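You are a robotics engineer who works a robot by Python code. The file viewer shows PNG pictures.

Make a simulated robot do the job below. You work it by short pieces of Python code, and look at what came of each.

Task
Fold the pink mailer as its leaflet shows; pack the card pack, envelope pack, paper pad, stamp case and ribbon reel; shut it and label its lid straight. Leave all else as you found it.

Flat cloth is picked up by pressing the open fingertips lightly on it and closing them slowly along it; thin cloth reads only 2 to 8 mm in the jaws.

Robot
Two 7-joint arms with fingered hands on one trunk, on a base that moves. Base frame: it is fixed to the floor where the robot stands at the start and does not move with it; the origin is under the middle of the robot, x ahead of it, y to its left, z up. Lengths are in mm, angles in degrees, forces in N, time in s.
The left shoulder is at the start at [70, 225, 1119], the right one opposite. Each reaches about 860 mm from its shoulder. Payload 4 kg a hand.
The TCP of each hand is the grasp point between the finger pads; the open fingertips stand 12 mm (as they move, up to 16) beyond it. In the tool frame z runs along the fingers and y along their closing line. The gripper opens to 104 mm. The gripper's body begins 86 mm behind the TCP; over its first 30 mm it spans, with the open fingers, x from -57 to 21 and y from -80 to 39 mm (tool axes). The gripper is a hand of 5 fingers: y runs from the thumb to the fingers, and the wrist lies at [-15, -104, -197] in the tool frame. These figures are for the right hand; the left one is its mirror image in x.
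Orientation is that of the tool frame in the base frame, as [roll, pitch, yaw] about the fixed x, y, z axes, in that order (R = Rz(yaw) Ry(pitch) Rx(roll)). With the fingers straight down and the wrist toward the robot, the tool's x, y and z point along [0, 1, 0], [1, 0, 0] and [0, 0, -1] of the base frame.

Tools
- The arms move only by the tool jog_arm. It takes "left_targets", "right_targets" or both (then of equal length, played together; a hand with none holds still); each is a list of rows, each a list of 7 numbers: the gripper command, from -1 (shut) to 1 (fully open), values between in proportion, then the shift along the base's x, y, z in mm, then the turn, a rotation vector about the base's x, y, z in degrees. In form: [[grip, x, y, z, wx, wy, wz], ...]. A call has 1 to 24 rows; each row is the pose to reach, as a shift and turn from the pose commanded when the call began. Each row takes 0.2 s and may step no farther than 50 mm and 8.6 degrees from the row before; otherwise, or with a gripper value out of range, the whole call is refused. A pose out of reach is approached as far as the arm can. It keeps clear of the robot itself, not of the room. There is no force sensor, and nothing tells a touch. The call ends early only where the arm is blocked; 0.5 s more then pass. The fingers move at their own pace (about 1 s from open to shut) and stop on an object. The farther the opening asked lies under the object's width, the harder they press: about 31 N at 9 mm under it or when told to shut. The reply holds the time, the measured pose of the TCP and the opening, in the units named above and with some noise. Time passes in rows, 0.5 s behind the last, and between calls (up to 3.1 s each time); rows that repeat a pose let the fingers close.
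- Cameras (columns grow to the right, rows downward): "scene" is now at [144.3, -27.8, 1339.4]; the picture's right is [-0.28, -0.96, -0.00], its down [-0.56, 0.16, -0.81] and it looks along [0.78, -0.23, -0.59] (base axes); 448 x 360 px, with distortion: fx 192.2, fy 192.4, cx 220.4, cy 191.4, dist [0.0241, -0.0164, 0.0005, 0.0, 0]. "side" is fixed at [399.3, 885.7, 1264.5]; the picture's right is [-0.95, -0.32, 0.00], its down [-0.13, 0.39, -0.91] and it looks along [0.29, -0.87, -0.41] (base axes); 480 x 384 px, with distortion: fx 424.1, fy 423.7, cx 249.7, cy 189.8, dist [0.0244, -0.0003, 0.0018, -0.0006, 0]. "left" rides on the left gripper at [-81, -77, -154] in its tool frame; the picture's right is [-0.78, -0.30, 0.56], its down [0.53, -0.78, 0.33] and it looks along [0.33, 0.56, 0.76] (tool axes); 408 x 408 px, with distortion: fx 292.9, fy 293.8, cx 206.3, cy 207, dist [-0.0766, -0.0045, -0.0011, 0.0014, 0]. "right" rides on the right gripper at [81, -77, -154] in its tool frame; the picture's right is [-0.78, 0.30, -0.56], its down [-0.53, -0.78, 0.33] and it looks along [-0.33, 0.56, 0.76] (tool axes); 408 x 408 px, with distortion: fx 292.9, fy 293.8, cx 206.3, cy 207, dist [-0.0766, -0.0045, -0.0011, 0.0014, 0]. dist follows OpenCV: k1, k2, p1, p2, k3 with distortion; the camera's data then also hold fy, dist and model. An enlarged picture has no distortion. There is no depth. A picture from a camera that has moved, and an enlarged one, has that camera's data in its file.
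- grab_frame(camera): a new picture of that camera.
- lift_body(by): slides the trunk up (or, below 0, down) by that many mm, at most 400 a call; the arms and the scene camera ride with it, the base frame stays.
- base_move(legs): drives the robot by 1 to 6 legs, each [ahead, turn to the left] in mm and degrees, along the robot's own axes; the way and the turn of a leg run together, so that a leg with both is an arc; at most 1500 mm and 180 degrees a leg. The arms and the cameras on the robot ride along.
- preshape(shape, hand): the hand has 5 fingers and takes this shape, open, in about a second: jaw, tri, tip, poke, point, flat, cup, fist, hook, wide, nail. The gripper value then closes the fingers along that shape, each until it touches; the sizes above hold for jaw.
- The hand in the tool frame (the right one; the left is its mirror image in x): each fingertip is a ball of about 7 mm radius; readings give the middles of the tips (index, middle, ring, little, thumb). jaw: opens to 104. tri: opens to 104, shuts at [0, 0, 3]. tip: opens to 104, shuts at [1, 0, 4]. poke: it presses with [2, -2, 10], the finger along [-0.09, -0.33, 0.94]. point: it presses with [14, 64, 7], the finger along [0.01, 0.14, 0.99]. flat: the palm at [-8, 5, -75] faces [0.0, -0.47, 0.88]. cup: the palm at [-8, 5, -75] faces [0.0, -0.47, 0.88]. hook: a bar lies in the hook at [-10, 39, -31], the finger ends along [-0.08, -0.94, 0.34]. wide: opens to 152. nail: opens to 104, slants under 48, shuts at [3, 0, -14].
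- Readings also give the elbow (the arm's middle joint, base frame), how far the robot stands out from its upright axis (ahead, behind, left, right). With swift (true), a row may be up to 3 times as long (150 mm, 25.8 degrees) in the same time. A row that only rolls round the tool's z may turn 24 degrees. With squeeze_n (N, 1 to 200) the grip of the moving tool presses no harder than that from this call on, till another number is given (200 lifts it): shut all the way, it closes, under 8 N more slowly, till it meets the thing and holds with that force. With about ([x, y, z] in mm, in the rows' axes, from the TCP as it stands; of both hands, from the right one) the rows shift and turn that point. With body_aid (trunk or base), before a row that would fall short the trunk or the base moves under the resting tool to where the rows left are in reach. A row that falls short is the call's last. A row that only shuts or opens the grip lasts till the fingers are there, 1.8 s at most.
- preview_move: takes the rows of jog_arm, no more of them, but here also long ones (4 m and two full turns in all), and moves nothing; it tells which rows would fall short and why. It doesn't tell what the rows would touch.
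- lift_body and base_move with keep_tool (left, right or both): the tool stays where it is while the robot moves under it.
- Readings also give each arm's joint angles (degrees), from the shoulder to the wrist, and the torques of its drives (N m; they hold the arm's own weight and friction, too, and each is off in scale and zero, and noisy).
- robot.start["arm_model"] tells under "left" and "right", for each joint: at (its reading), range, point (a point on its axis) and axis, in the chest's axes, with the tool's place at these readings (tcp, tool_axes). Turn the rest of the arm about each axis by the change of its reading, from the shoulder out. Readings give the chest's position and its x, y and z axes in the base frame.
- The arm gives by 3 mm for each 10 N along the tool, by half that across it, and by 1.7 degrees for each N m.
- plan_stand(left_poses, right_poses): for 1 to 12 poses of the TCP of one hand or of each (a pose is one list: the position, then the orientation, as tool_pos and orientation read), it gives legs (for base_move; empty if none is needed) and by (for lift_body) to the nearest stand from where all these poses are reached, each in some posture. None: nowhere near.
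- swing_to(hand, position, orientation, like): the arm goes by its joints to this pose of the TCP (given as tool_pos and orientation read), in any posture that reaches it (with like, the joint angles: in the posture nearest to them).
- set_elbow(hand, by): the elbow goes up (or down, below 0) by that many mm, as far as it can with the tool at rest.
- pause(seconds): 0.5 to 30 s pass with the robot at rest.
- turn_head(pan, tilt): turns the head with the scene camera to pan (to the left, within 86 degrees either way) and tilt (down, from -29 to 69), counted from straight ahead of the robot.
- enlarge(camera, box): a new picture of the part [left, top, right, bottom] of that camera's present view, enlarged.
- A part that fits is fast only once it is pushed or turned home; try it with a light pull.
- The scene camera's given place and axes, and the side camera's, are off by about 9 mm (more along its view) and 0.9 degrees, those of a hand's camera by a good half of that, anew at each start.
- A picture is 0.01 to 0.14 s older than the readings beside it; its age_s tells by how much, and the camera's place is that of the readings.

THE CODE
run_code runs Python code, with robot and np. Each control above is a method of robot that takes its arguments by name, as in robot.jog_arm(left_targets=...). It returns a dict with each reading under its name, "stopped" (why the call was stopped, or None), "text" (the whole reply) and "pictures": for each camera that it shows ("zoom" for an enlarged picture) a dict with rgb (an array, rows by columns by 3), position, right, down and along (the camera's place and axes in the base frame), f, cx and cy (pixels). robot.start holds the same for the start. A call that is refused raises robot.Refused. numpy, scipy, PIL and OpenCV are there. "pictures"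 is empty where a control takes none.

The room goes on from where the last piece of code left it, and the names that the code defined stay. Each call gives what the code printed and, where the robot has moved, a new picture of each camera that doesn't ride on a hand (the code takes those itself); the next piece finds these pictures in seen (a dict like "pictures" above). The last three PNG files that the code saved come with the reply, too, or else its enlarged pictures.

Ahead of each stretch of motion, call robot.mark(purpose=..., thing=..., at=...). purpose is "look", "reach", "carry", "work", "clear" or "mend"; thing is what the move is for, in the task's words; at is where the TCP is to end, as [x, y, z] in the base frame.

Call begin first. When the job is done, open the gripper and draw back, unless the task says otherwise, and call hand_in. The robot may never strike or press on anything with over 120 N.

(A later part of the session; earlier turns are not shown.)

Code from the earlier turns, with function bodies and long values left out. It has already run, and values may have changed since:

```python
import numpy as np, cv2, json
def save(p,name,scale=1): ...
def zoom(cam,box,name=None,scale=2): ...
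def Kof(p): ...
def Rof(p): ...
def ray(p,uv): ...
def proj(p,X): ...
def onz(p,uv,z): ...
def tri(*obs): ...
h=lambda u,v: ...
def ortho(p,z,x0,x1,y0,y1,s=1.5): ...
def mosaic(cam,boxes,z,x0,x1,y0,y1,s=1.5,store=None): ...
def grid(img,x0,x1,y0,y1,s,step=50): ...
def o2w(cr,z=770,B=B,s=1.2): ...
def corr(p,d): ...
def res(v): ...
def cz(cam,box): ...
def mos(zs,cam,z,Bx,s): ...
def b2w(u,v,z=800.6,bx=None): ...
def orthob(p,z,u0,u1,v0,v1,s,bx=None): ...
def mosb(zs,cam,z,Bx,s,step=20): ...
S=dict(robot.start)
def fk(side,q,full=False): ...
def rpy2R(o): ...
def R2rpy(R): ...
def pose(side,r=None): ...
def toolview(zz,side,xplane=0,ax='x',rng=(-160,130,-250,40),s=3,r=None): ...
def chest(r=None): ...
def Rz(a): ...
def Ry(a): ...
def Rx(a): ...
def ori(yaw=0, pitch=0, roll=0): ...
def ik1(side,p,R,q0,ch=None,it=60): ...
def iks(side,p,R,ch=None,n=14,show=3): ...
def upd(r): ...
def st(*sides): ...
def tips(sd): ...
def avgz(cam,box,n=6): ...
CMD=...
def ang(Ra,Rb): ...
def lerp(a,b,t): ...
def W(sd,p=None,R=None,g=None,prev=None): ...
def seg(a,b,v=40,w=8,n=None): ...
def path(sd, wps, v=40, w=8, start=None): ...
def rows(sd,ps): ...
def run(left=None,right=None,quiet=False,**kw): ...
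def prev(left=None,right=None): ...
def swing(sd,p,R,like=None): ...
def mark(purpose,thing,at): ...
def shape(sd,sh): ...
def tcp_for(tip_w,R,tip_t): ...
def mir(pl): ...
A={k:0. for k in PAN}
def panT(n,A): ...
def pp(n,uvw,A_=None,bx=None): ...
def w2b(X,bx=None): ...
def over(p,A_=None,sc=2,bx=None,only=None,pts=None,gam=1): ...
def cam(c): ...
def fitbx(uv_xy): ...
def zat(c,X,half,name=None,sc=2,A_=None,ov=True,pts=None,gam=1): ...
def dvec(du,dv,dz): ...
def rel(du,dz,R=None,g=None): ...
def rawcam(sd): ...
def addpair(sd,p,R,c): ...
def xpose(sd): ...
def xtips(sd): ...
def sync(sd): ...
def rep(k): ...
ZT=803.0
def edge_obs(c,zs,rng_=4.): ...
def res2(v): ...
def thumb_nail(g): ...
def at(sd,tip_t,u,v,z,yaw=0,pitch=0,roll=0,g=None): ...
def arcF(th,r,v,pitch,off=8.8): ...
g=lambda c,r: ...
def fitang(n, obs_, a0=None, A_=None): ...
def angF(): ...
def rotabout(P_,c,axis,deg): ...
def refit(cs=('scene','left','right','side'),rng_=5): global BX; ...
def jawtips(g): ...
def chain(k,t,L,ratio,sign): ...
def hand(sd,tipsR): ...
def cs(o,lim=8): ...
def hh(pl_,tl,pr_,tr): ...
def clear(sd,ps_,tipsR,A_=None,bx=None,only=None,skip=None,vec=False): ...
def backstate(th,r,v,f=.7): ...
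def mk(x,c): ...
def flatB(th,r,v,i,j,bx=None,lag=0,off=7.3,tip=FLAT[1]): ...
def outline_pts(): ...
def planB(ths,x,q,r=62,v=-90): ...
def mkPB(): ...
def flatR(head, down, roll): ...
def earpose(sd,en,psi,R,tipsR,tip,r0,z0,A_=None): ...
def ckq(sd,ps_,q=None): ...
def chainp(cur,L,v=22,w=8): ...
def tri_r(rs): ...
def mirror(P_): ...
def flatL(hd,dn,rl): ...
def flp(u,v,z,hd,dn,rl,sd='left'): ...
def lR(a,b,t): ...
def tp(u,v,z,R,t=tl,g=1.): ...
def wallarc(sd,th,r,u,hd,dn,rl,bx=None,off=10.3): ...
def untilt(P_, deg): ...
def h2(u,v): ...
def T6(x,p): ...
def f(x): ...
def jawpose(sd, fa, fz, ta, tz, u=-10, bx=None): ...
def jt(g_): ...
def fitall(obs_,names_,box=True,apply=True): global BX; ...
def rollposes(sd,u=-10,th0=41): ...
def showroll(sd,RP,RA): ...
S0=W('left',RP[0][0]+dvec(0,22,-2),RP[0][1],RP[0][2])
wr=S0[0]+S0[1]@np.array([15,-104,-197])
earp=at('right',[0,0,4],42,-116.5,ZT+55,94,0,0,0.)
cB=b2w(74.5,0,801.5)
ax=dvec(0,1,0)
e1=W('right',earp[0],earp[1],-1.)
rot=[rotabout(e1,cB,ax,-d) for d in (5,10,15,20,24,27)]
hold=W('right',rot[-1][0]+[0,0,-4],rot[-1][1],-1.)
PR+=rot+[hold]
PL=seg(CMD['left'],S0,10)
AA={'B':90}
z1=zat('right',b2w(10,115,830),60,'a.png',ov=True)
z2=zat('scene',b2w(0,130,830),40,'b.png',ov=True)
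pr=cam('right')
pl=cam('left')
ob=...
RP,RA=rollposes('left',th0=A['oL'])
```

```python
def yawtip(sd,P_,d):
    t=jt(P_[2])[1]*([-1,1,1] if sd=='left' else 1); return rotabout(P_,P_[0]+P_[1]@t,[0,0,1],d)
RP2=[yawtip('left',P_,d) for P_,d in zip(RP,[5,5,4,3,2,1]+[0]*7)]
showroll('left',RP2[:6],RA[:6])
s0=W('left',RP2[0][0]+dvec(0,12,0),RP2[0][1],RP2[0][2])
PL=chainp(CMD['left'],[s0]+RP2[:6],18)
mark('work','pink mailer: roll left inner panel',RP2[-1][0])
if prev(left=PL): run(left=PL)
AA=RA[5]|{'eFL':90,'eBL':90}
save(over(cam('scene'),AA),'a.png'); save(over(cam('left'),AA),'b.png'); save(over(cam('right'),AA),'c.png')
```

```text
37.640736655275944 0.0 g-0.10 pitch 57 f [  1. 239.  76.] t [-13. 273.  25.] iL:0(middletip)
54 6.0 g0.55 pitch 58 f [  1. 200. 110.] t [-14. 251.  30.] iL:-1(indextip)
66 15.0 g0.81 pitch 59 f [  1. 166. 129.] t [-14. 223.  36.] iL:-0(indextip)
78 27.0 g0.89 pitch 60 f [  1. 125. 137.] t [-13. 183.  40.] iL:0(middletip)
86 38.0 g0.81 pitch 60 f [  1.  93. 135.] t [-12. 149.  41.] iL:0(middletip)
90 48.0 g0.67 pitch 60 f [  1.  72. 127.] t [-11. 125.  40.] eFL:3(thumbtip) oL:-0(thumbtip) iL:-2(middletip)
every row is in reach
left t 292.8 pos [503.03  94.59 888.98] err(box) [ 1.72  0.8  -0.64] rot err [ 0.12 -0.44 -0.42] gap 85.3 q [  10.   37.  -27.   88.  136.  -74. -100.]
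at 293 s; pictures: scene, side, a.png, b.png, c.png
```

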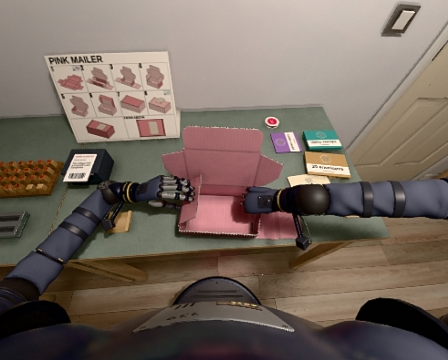

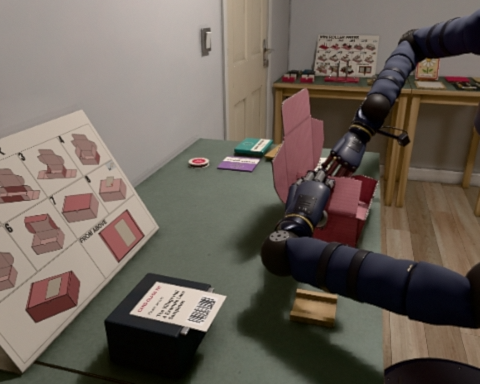

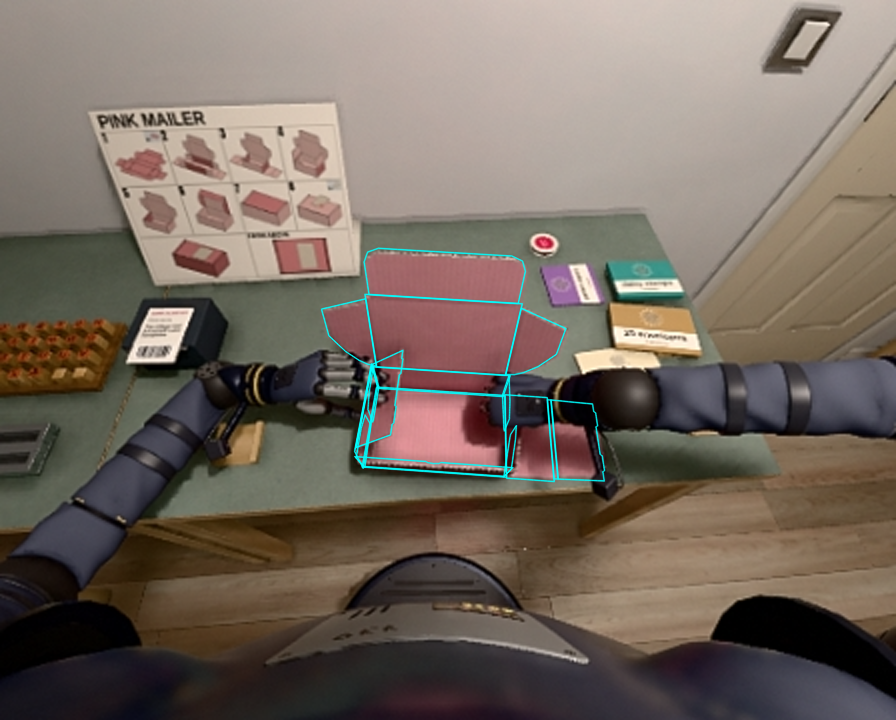

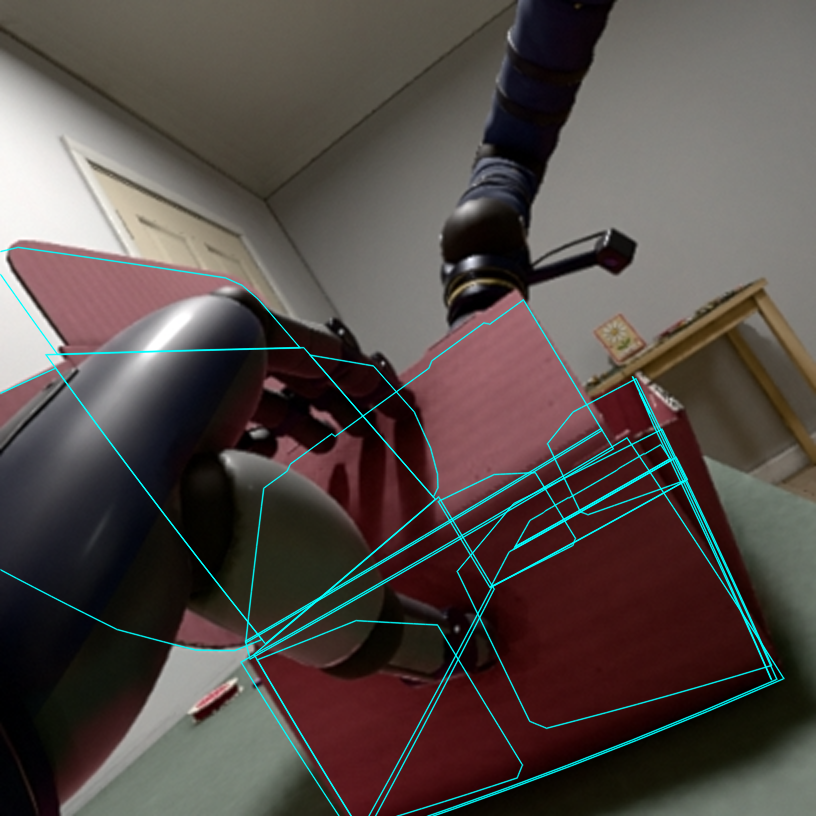

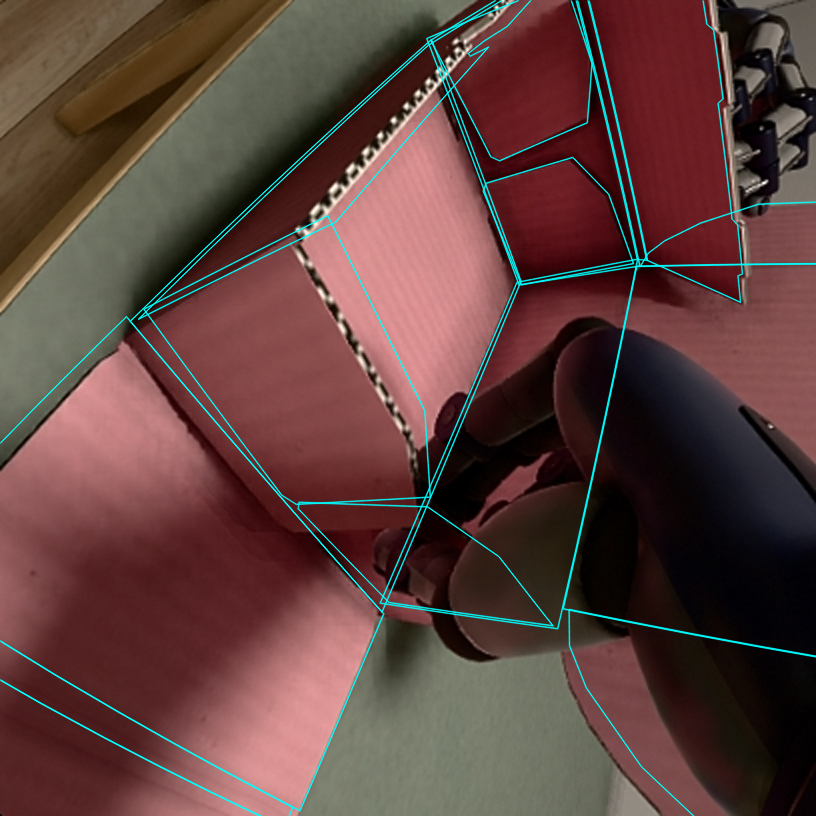

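```python
A.update(AA)
z1=zat('right',b2w(-10,115,850),85,'a.png',ov=False,gam=.6); z2=zat('scene',b2w(-30,105,850),36,'b.png',ov=True,gam=.7); z3=zat('left',b2w(-76,116,870),70,'c.png',ov=True,gam=.6)
```

```text
at 293 s; pictures: a.png, b.png, c.png
```

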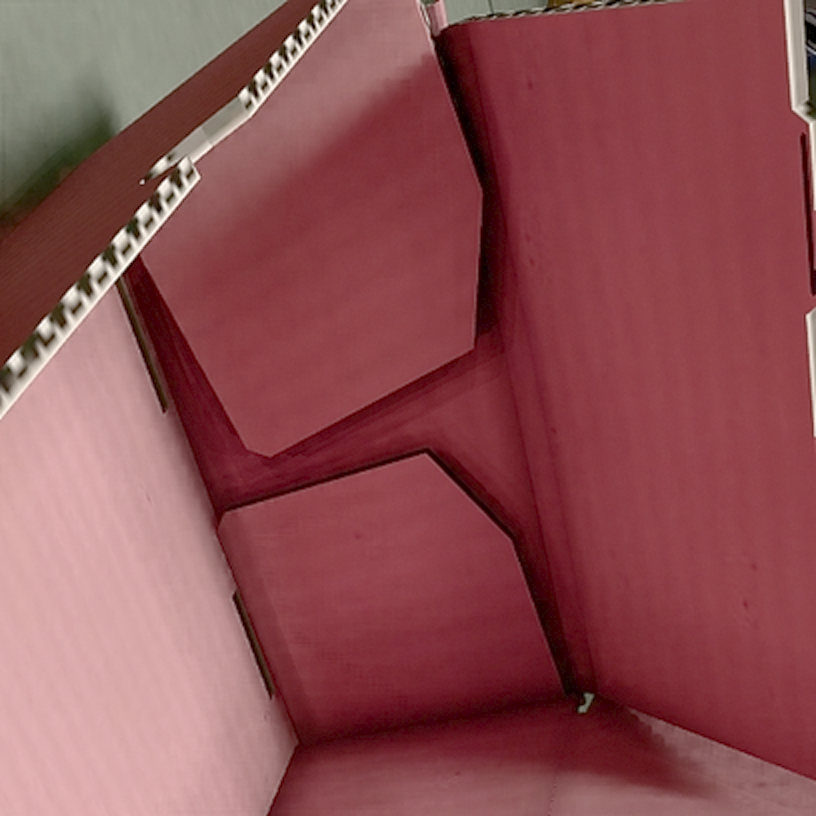

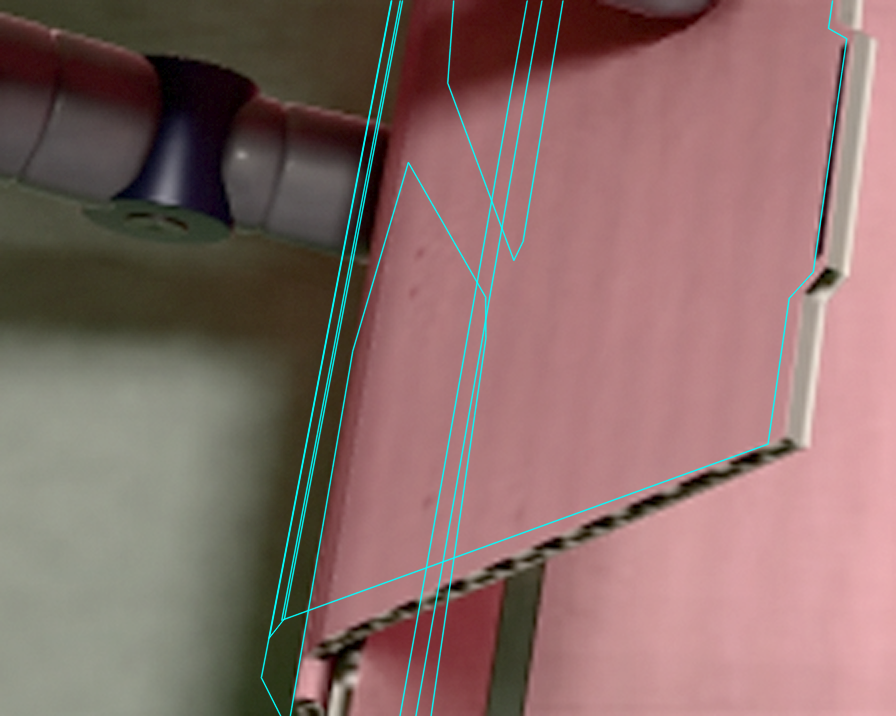

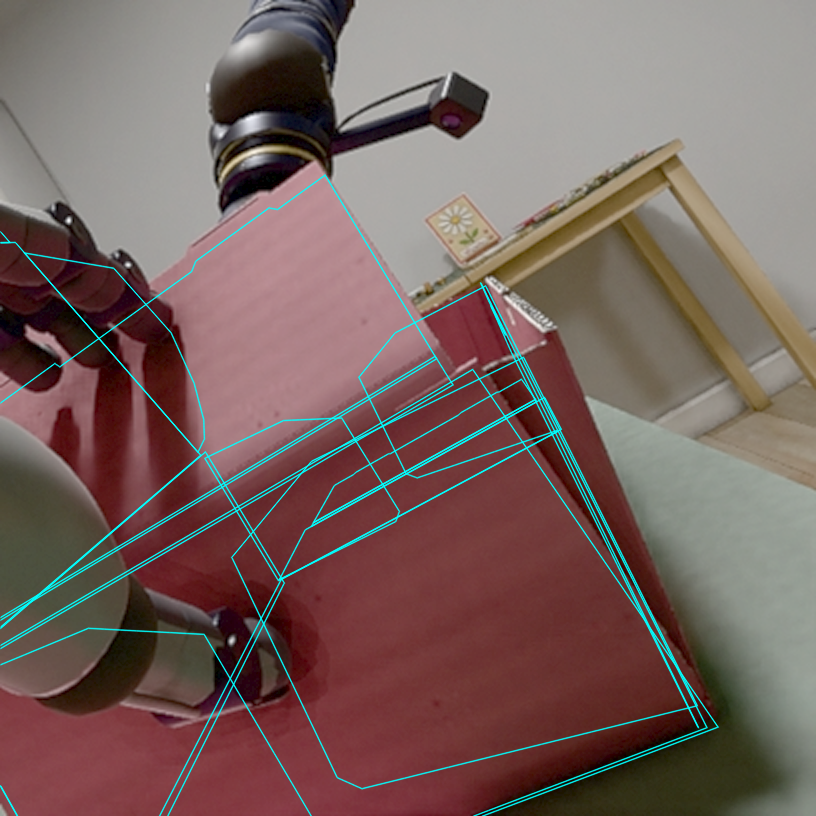

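```python
sh=dvec(0,-1.5,0)
RP3=[[P_[0]+sh,P_[1],P_[2]] for P_ in RP2]
PL=chainp(CMD['left'],RP3[6:11],14,6)
print(len(PL)); run(left=PL)
AA=RA[10]
save(over(cam('scene'),AA),'a.png'); z3=zat('left',b2w(-60,116,850),110,'b.png',A_=AA,ov=True,gam=.6); save(over(cam('right'),AA,gam=.7),'c.png')
```

```text
14
left t 295.9 pos [502.47  84.7  852.99] err(box) [ 1.44 -6.65  9.12] rot err [-1.68 -0.34 -0.45] gap 46.4 q [ 34.  44. -54. 112.  81. -66. -46.]
at 296 s; pictures: scene, side, a.png, b.png, c.png
```

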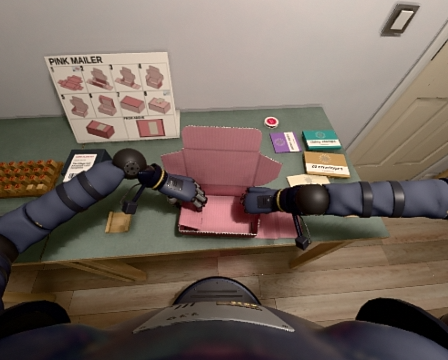

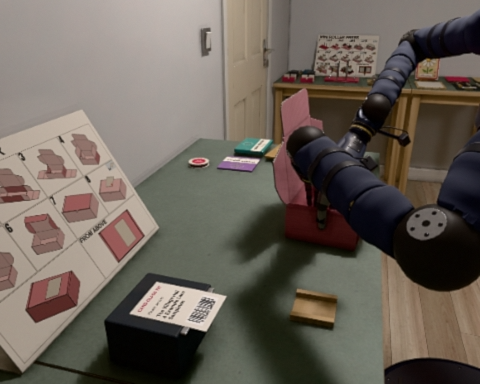

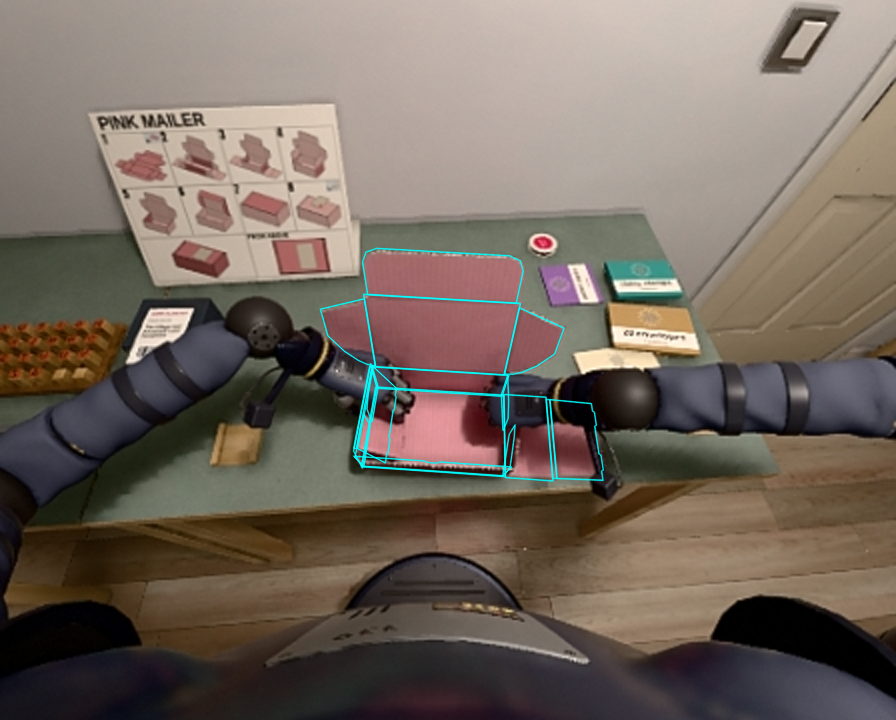

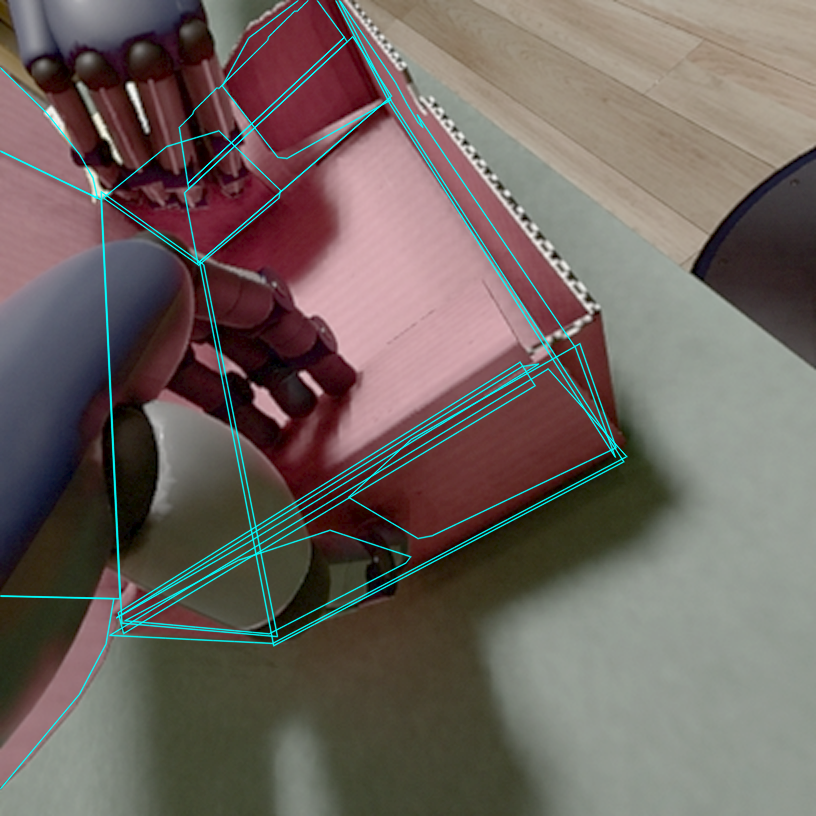

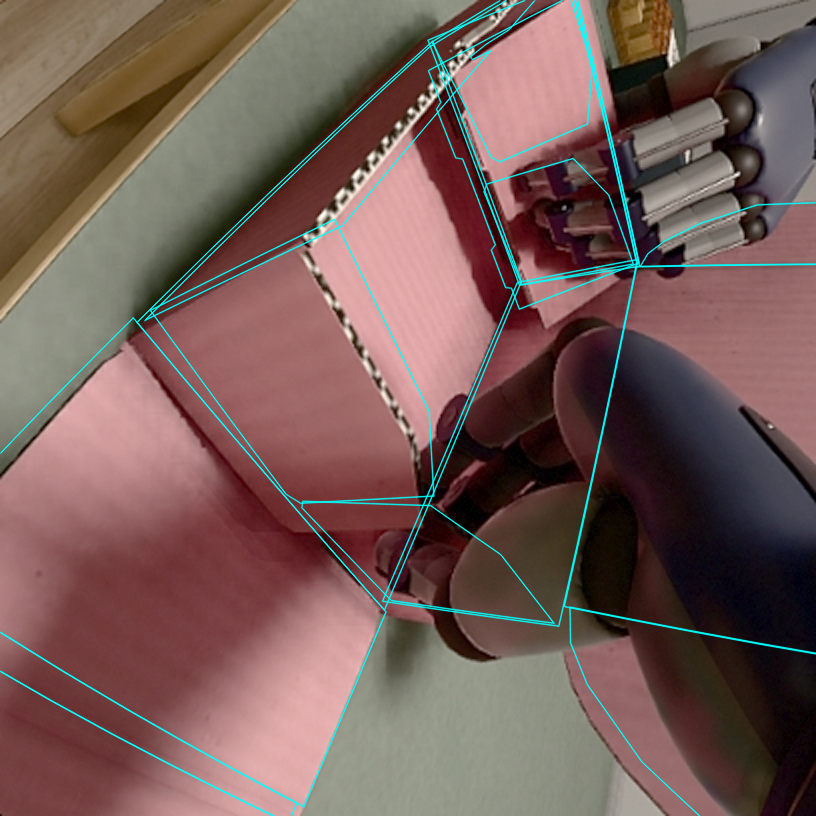

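```python
z3=zat('left',b2w(-70,110,870),42,'a.png',A_=AA,ov=False,gam=.7); z2=zat('scene',b2w(-55,100,860),26,'b.png',A_=AA,ov=False,gam=.7); z1=zat('right',b2w(40,80,850),75,'c.png',A_=AA,ov=False,gam=.7)
print(np.round(w2b(xtips('left')),1)); print(S['left_fingertips'])
p_,R_=xpose('left'); print(cs(clear('left',[p_,R_,0],np.array(S['left_fingertips'])*[-1,1,1],{'oL':90,'sL':68,'iL':68}),12))
```

```text
[[-15.1  61.5  47.7]
 [  2.2  59.3  48.9]
 [ 17.9  65.5  51.7]
 [ 33.3  65.6  64.6]
 [ -9.3 119.4  46.7]]
[[-6.3, 31.5, 4.2], [11.0, 33.7, 3.3], [26.7, 27.5, 0.2], [42.2, 28.1, -12.5], [-1.0, -26.4, 1.6]]
eFL:-2(thumbtip) eBL:6(thumbtip) oL:-5(thumbtip) sL:-0(thumb) iL:5(thumb)
at 296 s; pictures: a.png, b.png, c.png
```

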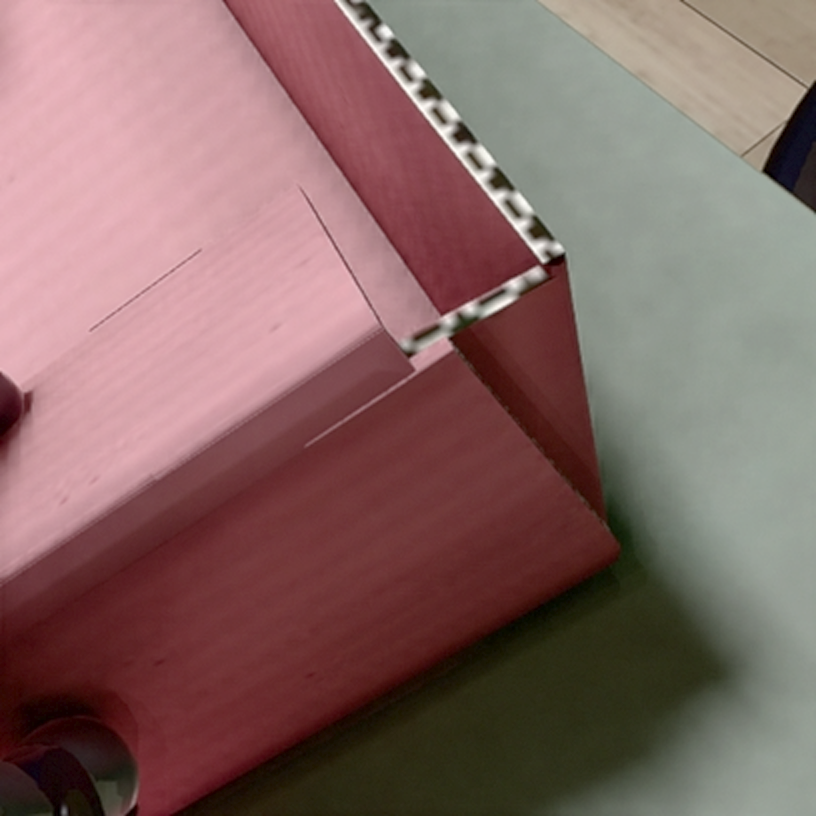

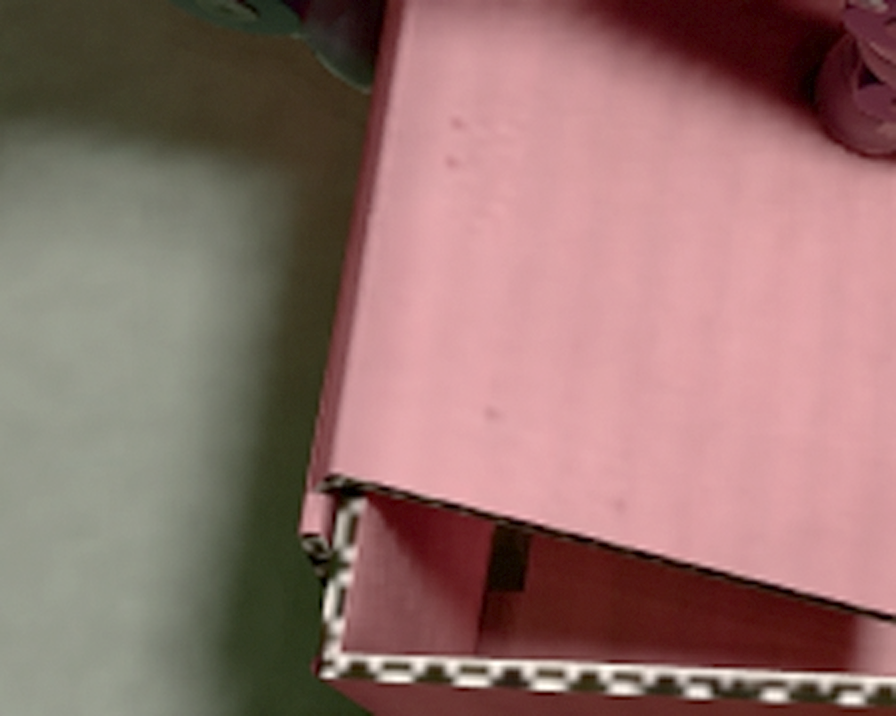

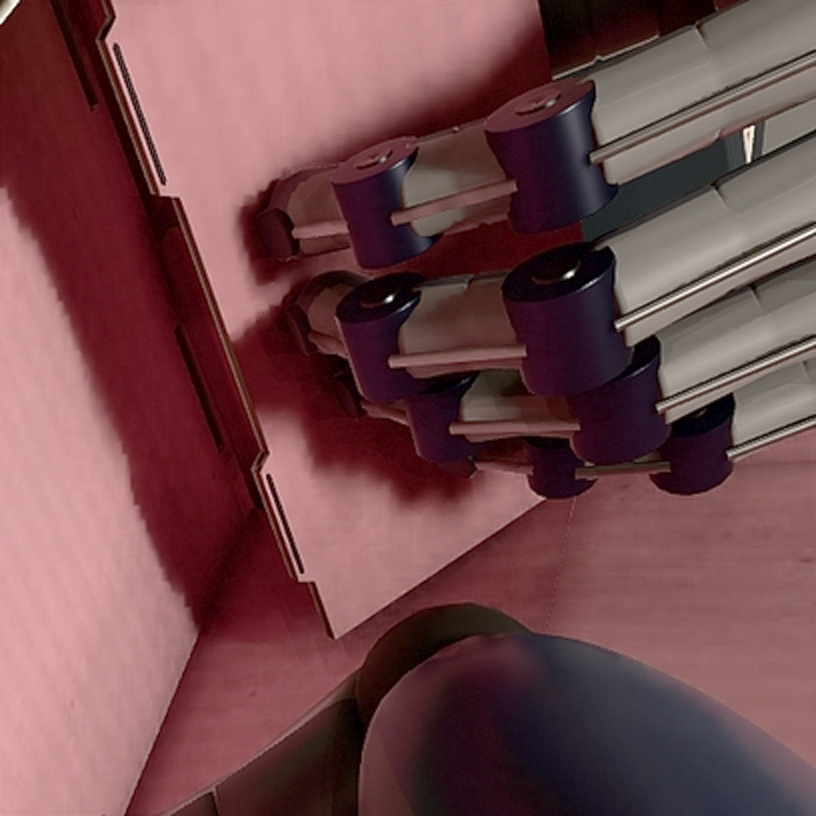

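```python
pr=cam('right'); pl=cam('left'); pc=cam('scene')
zl=zat('left',b2w(-10,-115,850),70,'a.png',ov=False,gam=.7); zr=zat('right',b2w(-10,-118,850),110,'b.png',ov=False,gam=.55); zs=zat('scene',b2w(-20,-115,850),30,'c.png',ov=False,gam=.6)
ob=[(z3,h2(558,255),'F',(-149.5,113,-1.5)),(z3,h2(619,553),'oL',(-76,116,-3)),(z3,h2(455,346),'oL',(-76,191.5,-3)),(z2,h2(330,667),'F',(-149.5,113,-1.5)),(z2,h2(312,540),'oL',(-76,191.5,-1.5)),
(pr,h2(306,240),'F',(-149.5,-113,-1.5)),(pr,h2(124,347),'oR',(-76,-117)),(pr,h2(296,814),'oR',((76,-116),(76,-191))),(z1,h2(180,328),'base',(24,109.5)),(z1,h2(222,450),'base',(55,109.5)),(z1,h2(97,108),'base',(-24,109.5)),
(z1,h2(333,637),'iL',(69,271,-3)),(z3,h2(300,186),'iL',(-69,271,-3)),(z3,h2(380,326),'iL',(-71.5,198,-3)),(z2,h2(335,480),'iL',(-71.5,198,-3))]
A.update({'sL':50,'iL':85})
fitall(ob,['F','oL','sL','iL'])
p_,R_=xpose('right')
for F_ in (75,82,90): print(F_,cs(clear('right',[p_,R_,0],np.array(S['right_fingertips']),{'F':F_,'eFR':82},only=['eFR','F','eBR']),12))
print(np.round(w2b(xtips('right')),1))
```

```text
BX [502.9 -14.3  -3.4] {'F': np.float64(78.7), 'oL': np.float64(89.2), 'sL': np.float64(34.5), 'iL': np.float64(97.3)} res [1.7 1.  0.1 0.8 1.6 1.6 1.  3.9 0.2 1.  0.3 1.  0.4 2.7 1.6]
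75 eFR:10(thumbbase) eBR:-8(thumbtip)
82 eFR:9(thumb) eBR:-8(thumbtip)
90 eFR:5(thumb) eBR:-8(thumbtip)
[[  13.  -100.4   34. ]
 [  29.7 -101.6   43.3]
 [  40.  -101.8   52.1]
 [  49.5  -99.1   68.8]
 [  18.5 -112.4   36.3]]
at 296 s; pictures: a.png, b.png, c.png
```

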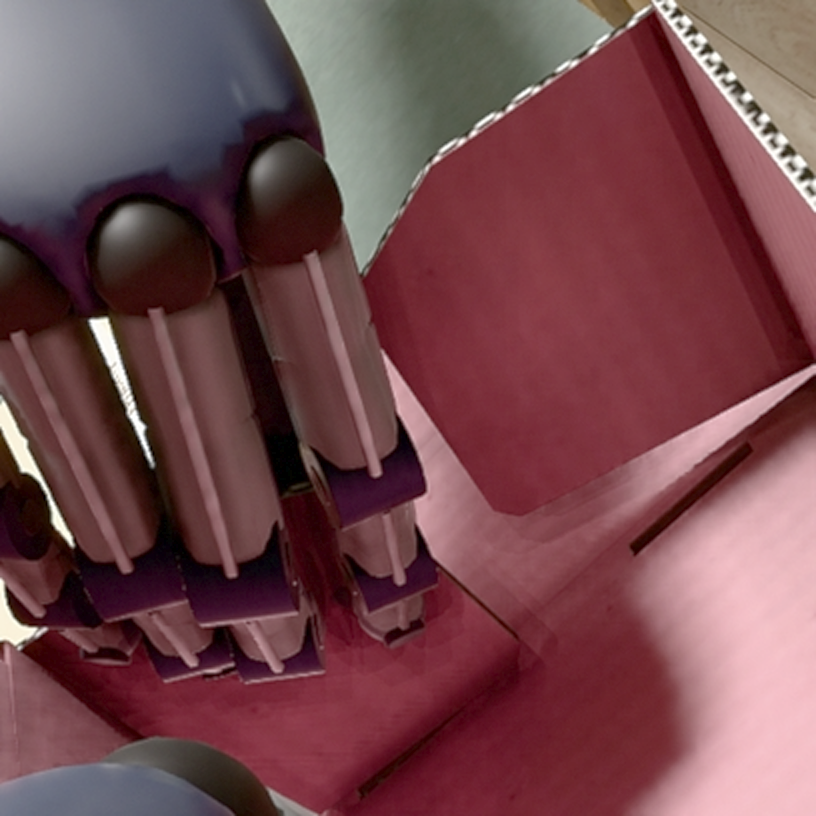

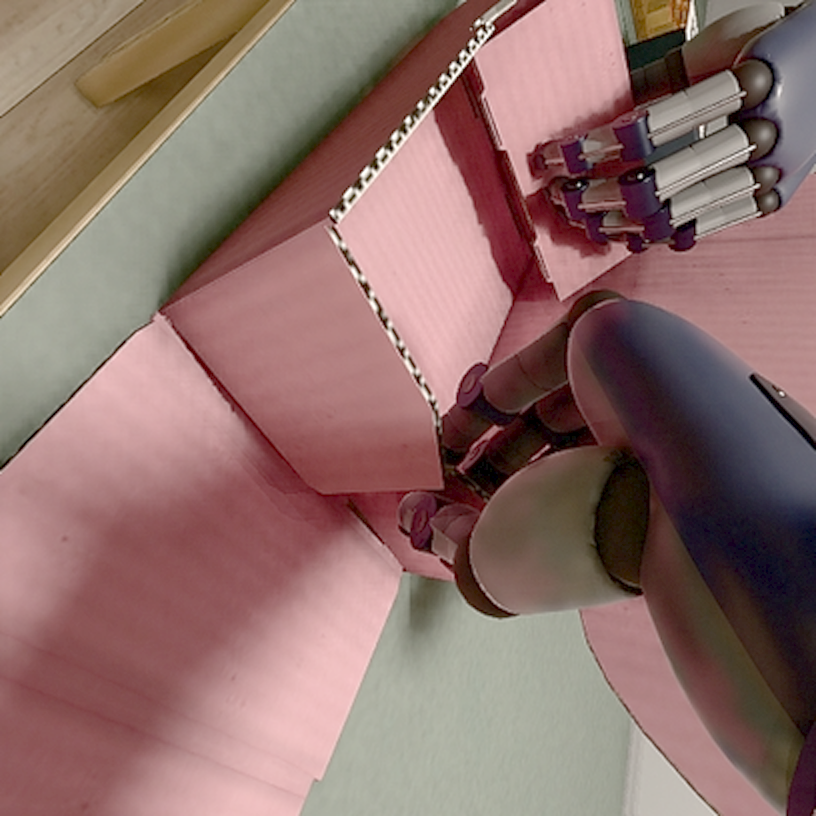

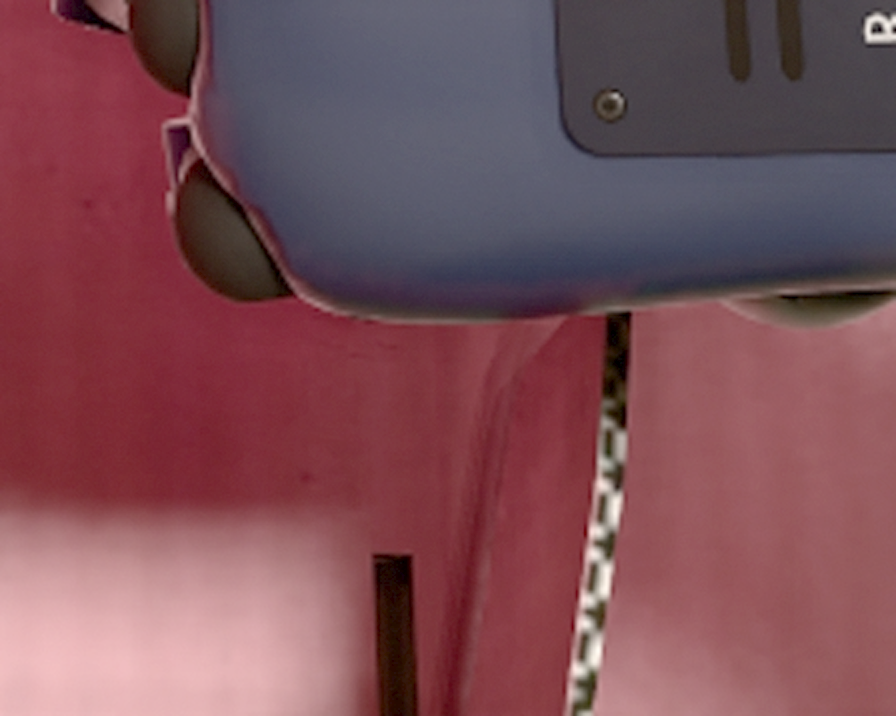

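```python
def rp(sd,th,b1,b2,rho,tz,u=-10):
    s1='L' if sd=='left' else 'R'; sv=1 if sd=='left' else -1
    AA={'o'+s1:th,'s'+s1:b1,'i'+s1:b2}
    c=w2b(pp('i'+s1,(u,sv*(198+rho),-10.3),AA)); t=w2b(pp('o'+s1,(u,sv*(116+tz+1.5),-10.3),AA))
    return jawpose(sd,116-sv*c[1],c[2],116-sv*t[1],t[2],u)
bk=[rp('left',89,34,95,57,44),rp('left',87,28,85,58,44),rp('left',84,22,74,58,42)]
for P_ in bk: print(np.round(w2b(P_[0]),1),round(P_[2],2))
print(np.round(w2b(CMD['left'][0]),1),CMD['left'][2])
PL=chainp(CMD['left'],bk,10,6)
mark('mend','pink mailer: free the left front ear under the spine',bk[-1][0])
run(left=PL)
AA={'oL':84,'sL':22,'iL':74}
z3=zat('left',b2w(-70,110,850),75,'a.png',A_=AA,ov=True,gam=.7); z2=zat('scene',b2w(-55,100,860),26,'b.png',A_=AA,ov=True,gam=.7); save(over(cam('right'),AA,gam=.7),'c.png')
```

```text
[-10.   94.8  54.1] -0.08
[-10.   95.2  62. ] 0.09
[-10.   99.9  69.9] 0.27
[ -7.6 105.5  40.9] -0.39660451798190743
left t 298.7 pos [501.83  84.52 871.42] err(box) [ 3.02 -1.31 -1.52] rot err [ 0.1  -0.17 -0.26] gap 65.8 q [ 16.  45. -37. 102. 117. -60. -82.]
at 299 s; pictures: scene, side, a.png, b.png, c.png
```

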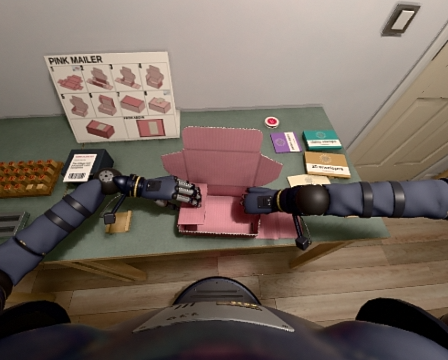

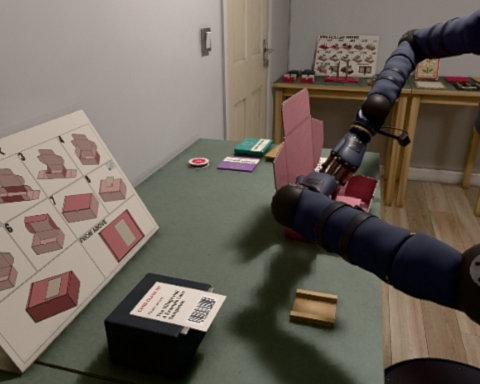

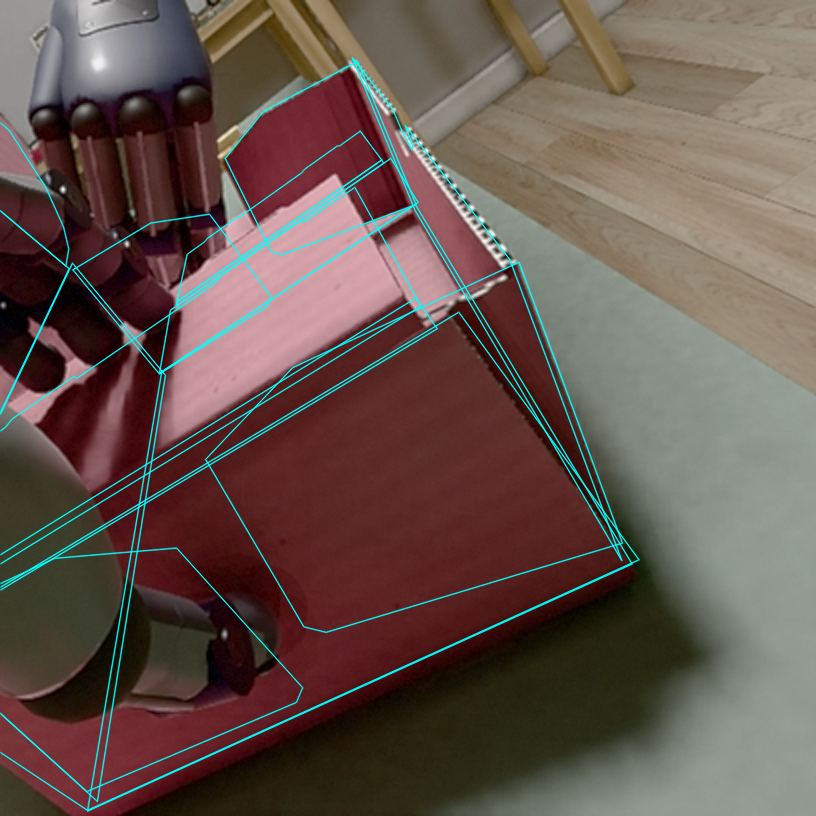

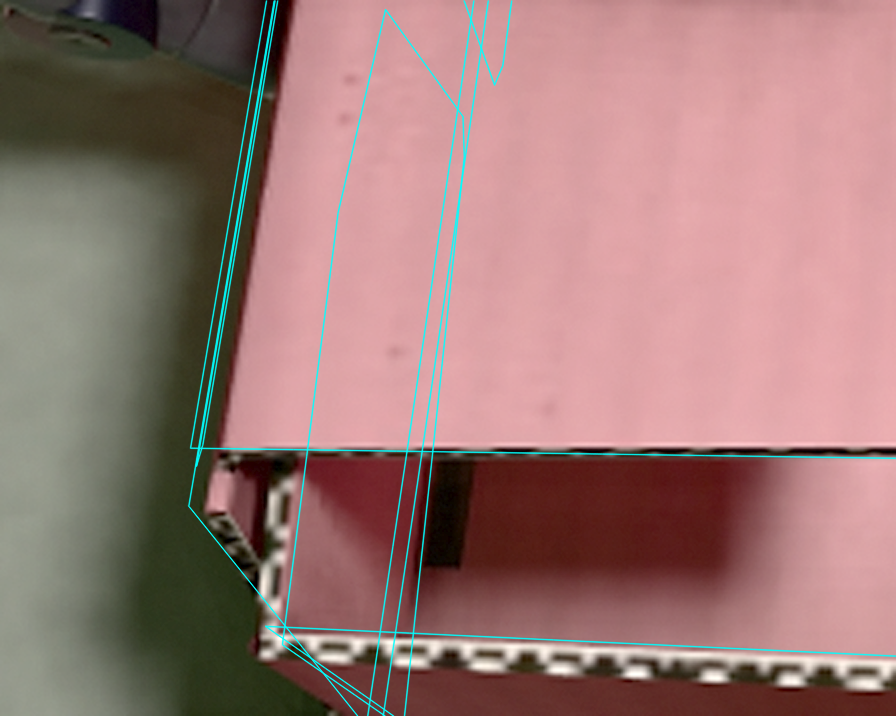

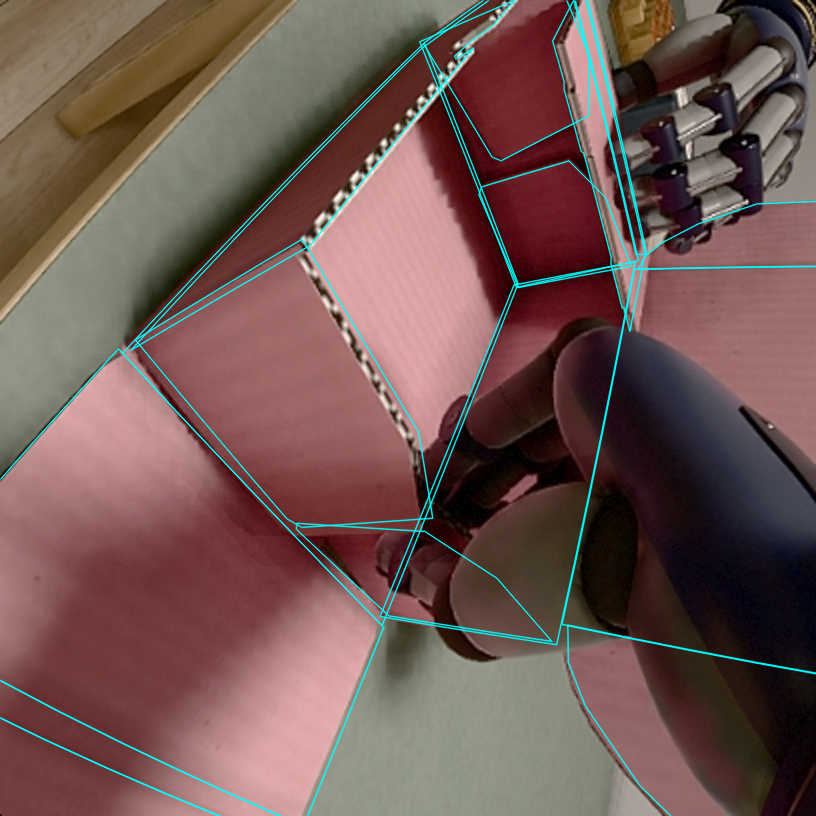

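```python
pr=cam('right')
ob=[(z3,h2(510,268),'F',(-149.5,113,-1.5)),(z3,h2(637,577),'oL',(-76,116,-3)),(z3,h2(460,322),'oL',(-76,191.5,-3)),(z2,h2(270,648),'F',(-149.5,113,-1.5)),(z2,h2(216,512),'oL',(-76,191.5,-1.5)),
(pr,h2(306,243),'F',(-149.5,-113,-1.5)),(pr,h2(124,349),'oR',(-76,-117)),(z2,h2(441,568),'base',(-55,109.5)),
(z3,h2(337,175),'iL',(-69,271,-3)),(z3,h2(403,298),'iL',(-71.5,198,-3)),(z2,h2(222,452),'iL',(-71.5,198,-3))]
A.update({'oL':85,'sL':25,'iL':80}); fitall(ob,['F','oL','sL','iL'],apply=False)
AA={'oL':90,'sL':34,'iL':97}
sA=rp('left',90,34,97,57,45); print(np.round(w2b(sA[0]),1),sA[2])
sA2=W('left',sA[0]+dvec(0,0,-8),sA[1],sA[2]-.08)
PL=chainp(CMD['left'],[rp('left',88,28,85,58,45),sA,sA2],8,6)
mark('work','pink mailer: roll left inner panel',sA2[0])
run(left=PL)
z3=zat('left',b2w(-70,110,850),75,'a.png',A_=AA,ov=True,gam=.7); z2=zat('scene',b2w(60,105,860),26,'b.png',A_=AA,ov=True,gam=.7); z4=zat('side',b2w(60,116,850),40,'c.png',A_=AA,ov=False,gam=.6)
```

```text
BX [504.  -13.6  -3.3] {'F': np.float64(78.5), 'oL': np.float64(85.8), 'sL': np.float64(42.6), 'iL': np.float64(50.1)} res [1.8 1.2 1.  1.7 2.8 0.5 1.4 1.3 1.1 1.5 1.8]
[-10.   94.1  53.3] -0.10895541399016107
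left t 300.6 pos [500.21  79.18 850.19] err(box) [ 1.72 -0.92  1.85] rot err [ 0.03 -0.07 -0.08] gap 43.7 q [ 35.  44. -55. 113.  79. -64. -43.]
at 301 s; pictures: scene, side, a.png, b.png, c.png
```

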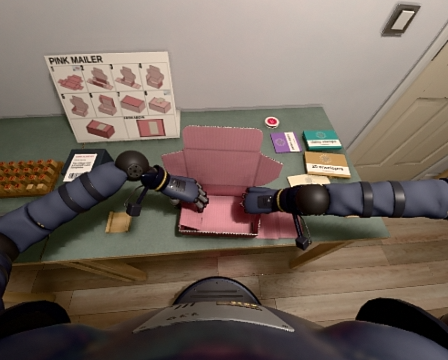

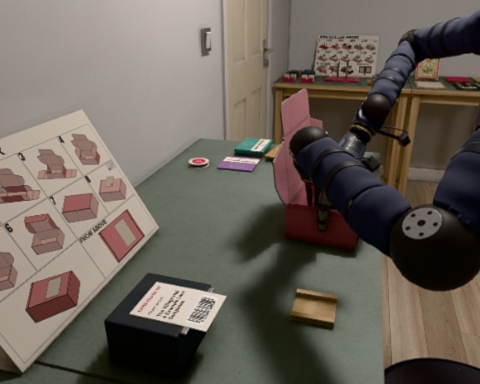

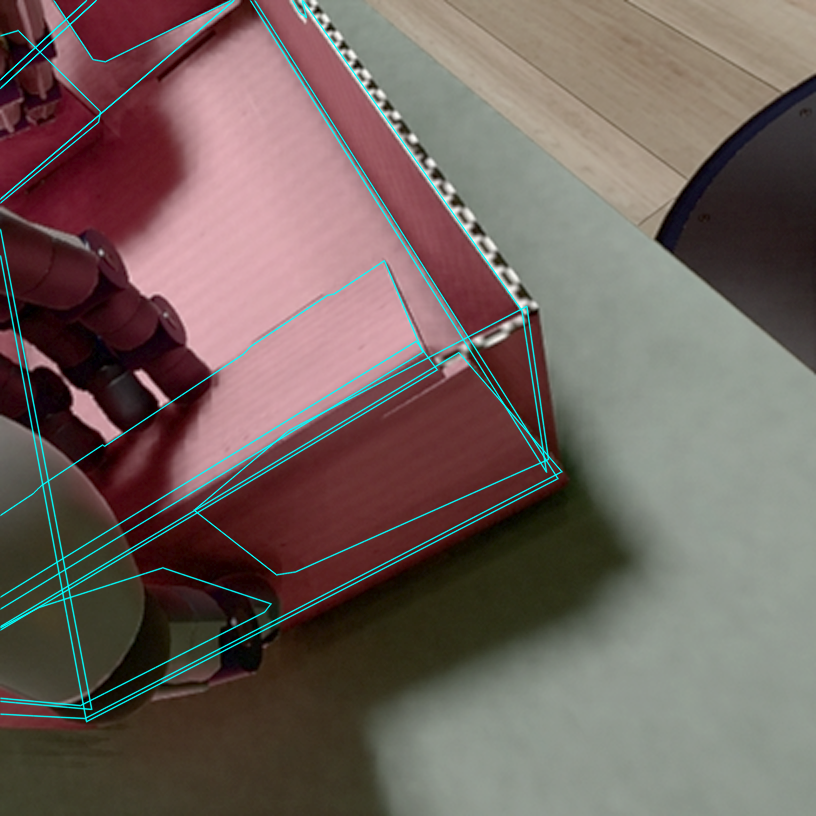

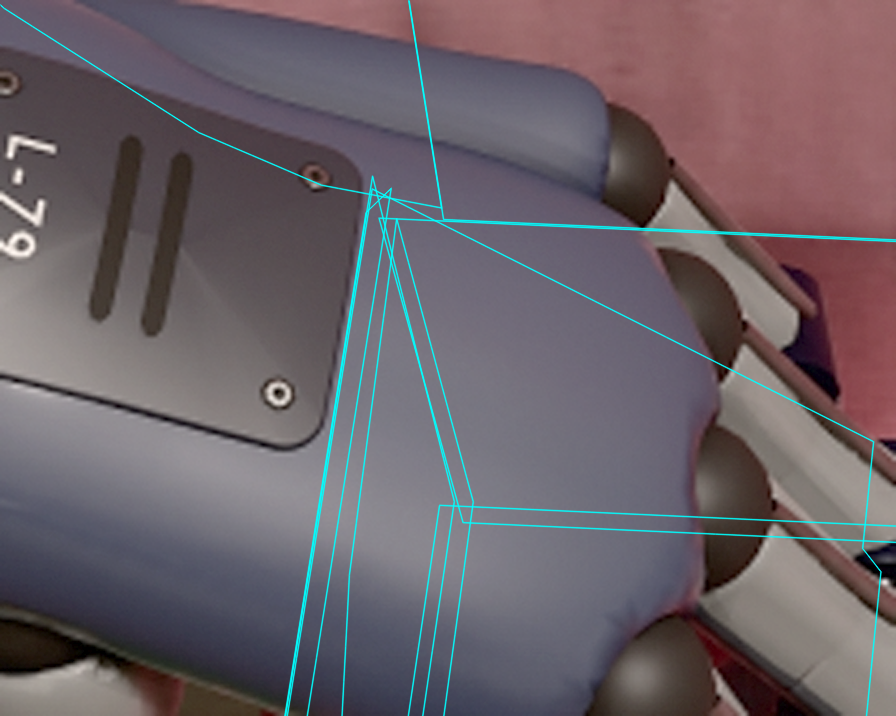

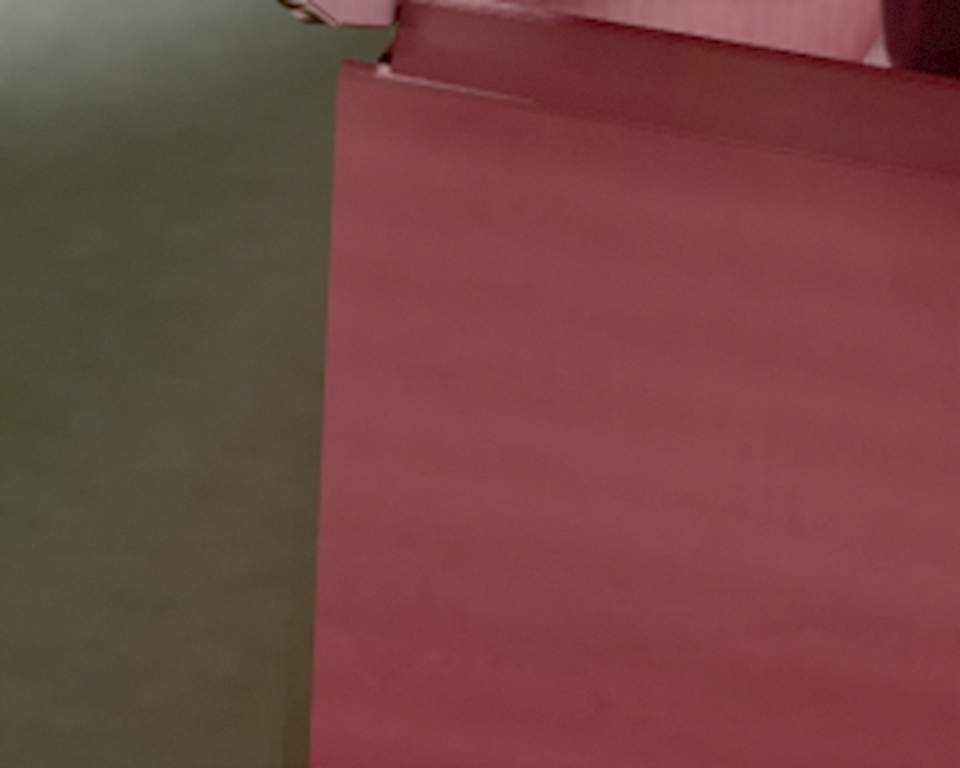

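```python
print(np.round(w2b(xtips('left')),1))
z3=zat('left',b2w(-72,114,878),16,'a.png',A_=AA,ov=True,gam=.7); z2=zat('scene',b2w(-72,113,878),14,'b.png',A_=AA,ov=True,gam=.7); z1=zat('right',b2w(40,90,850),70,'c.png',A_=AA,ov=True,gam=.7)
```

```text
[[-14.   64.8  44.8]
 [  2.6  62.8  45.4]
 [ 19.2  67.4  48.4]
 [ 33.5  66.4  60.4]
 [ -8.2 122.8  42.8]]
at 301 s; pictures: a.png, b.png, c.png
```

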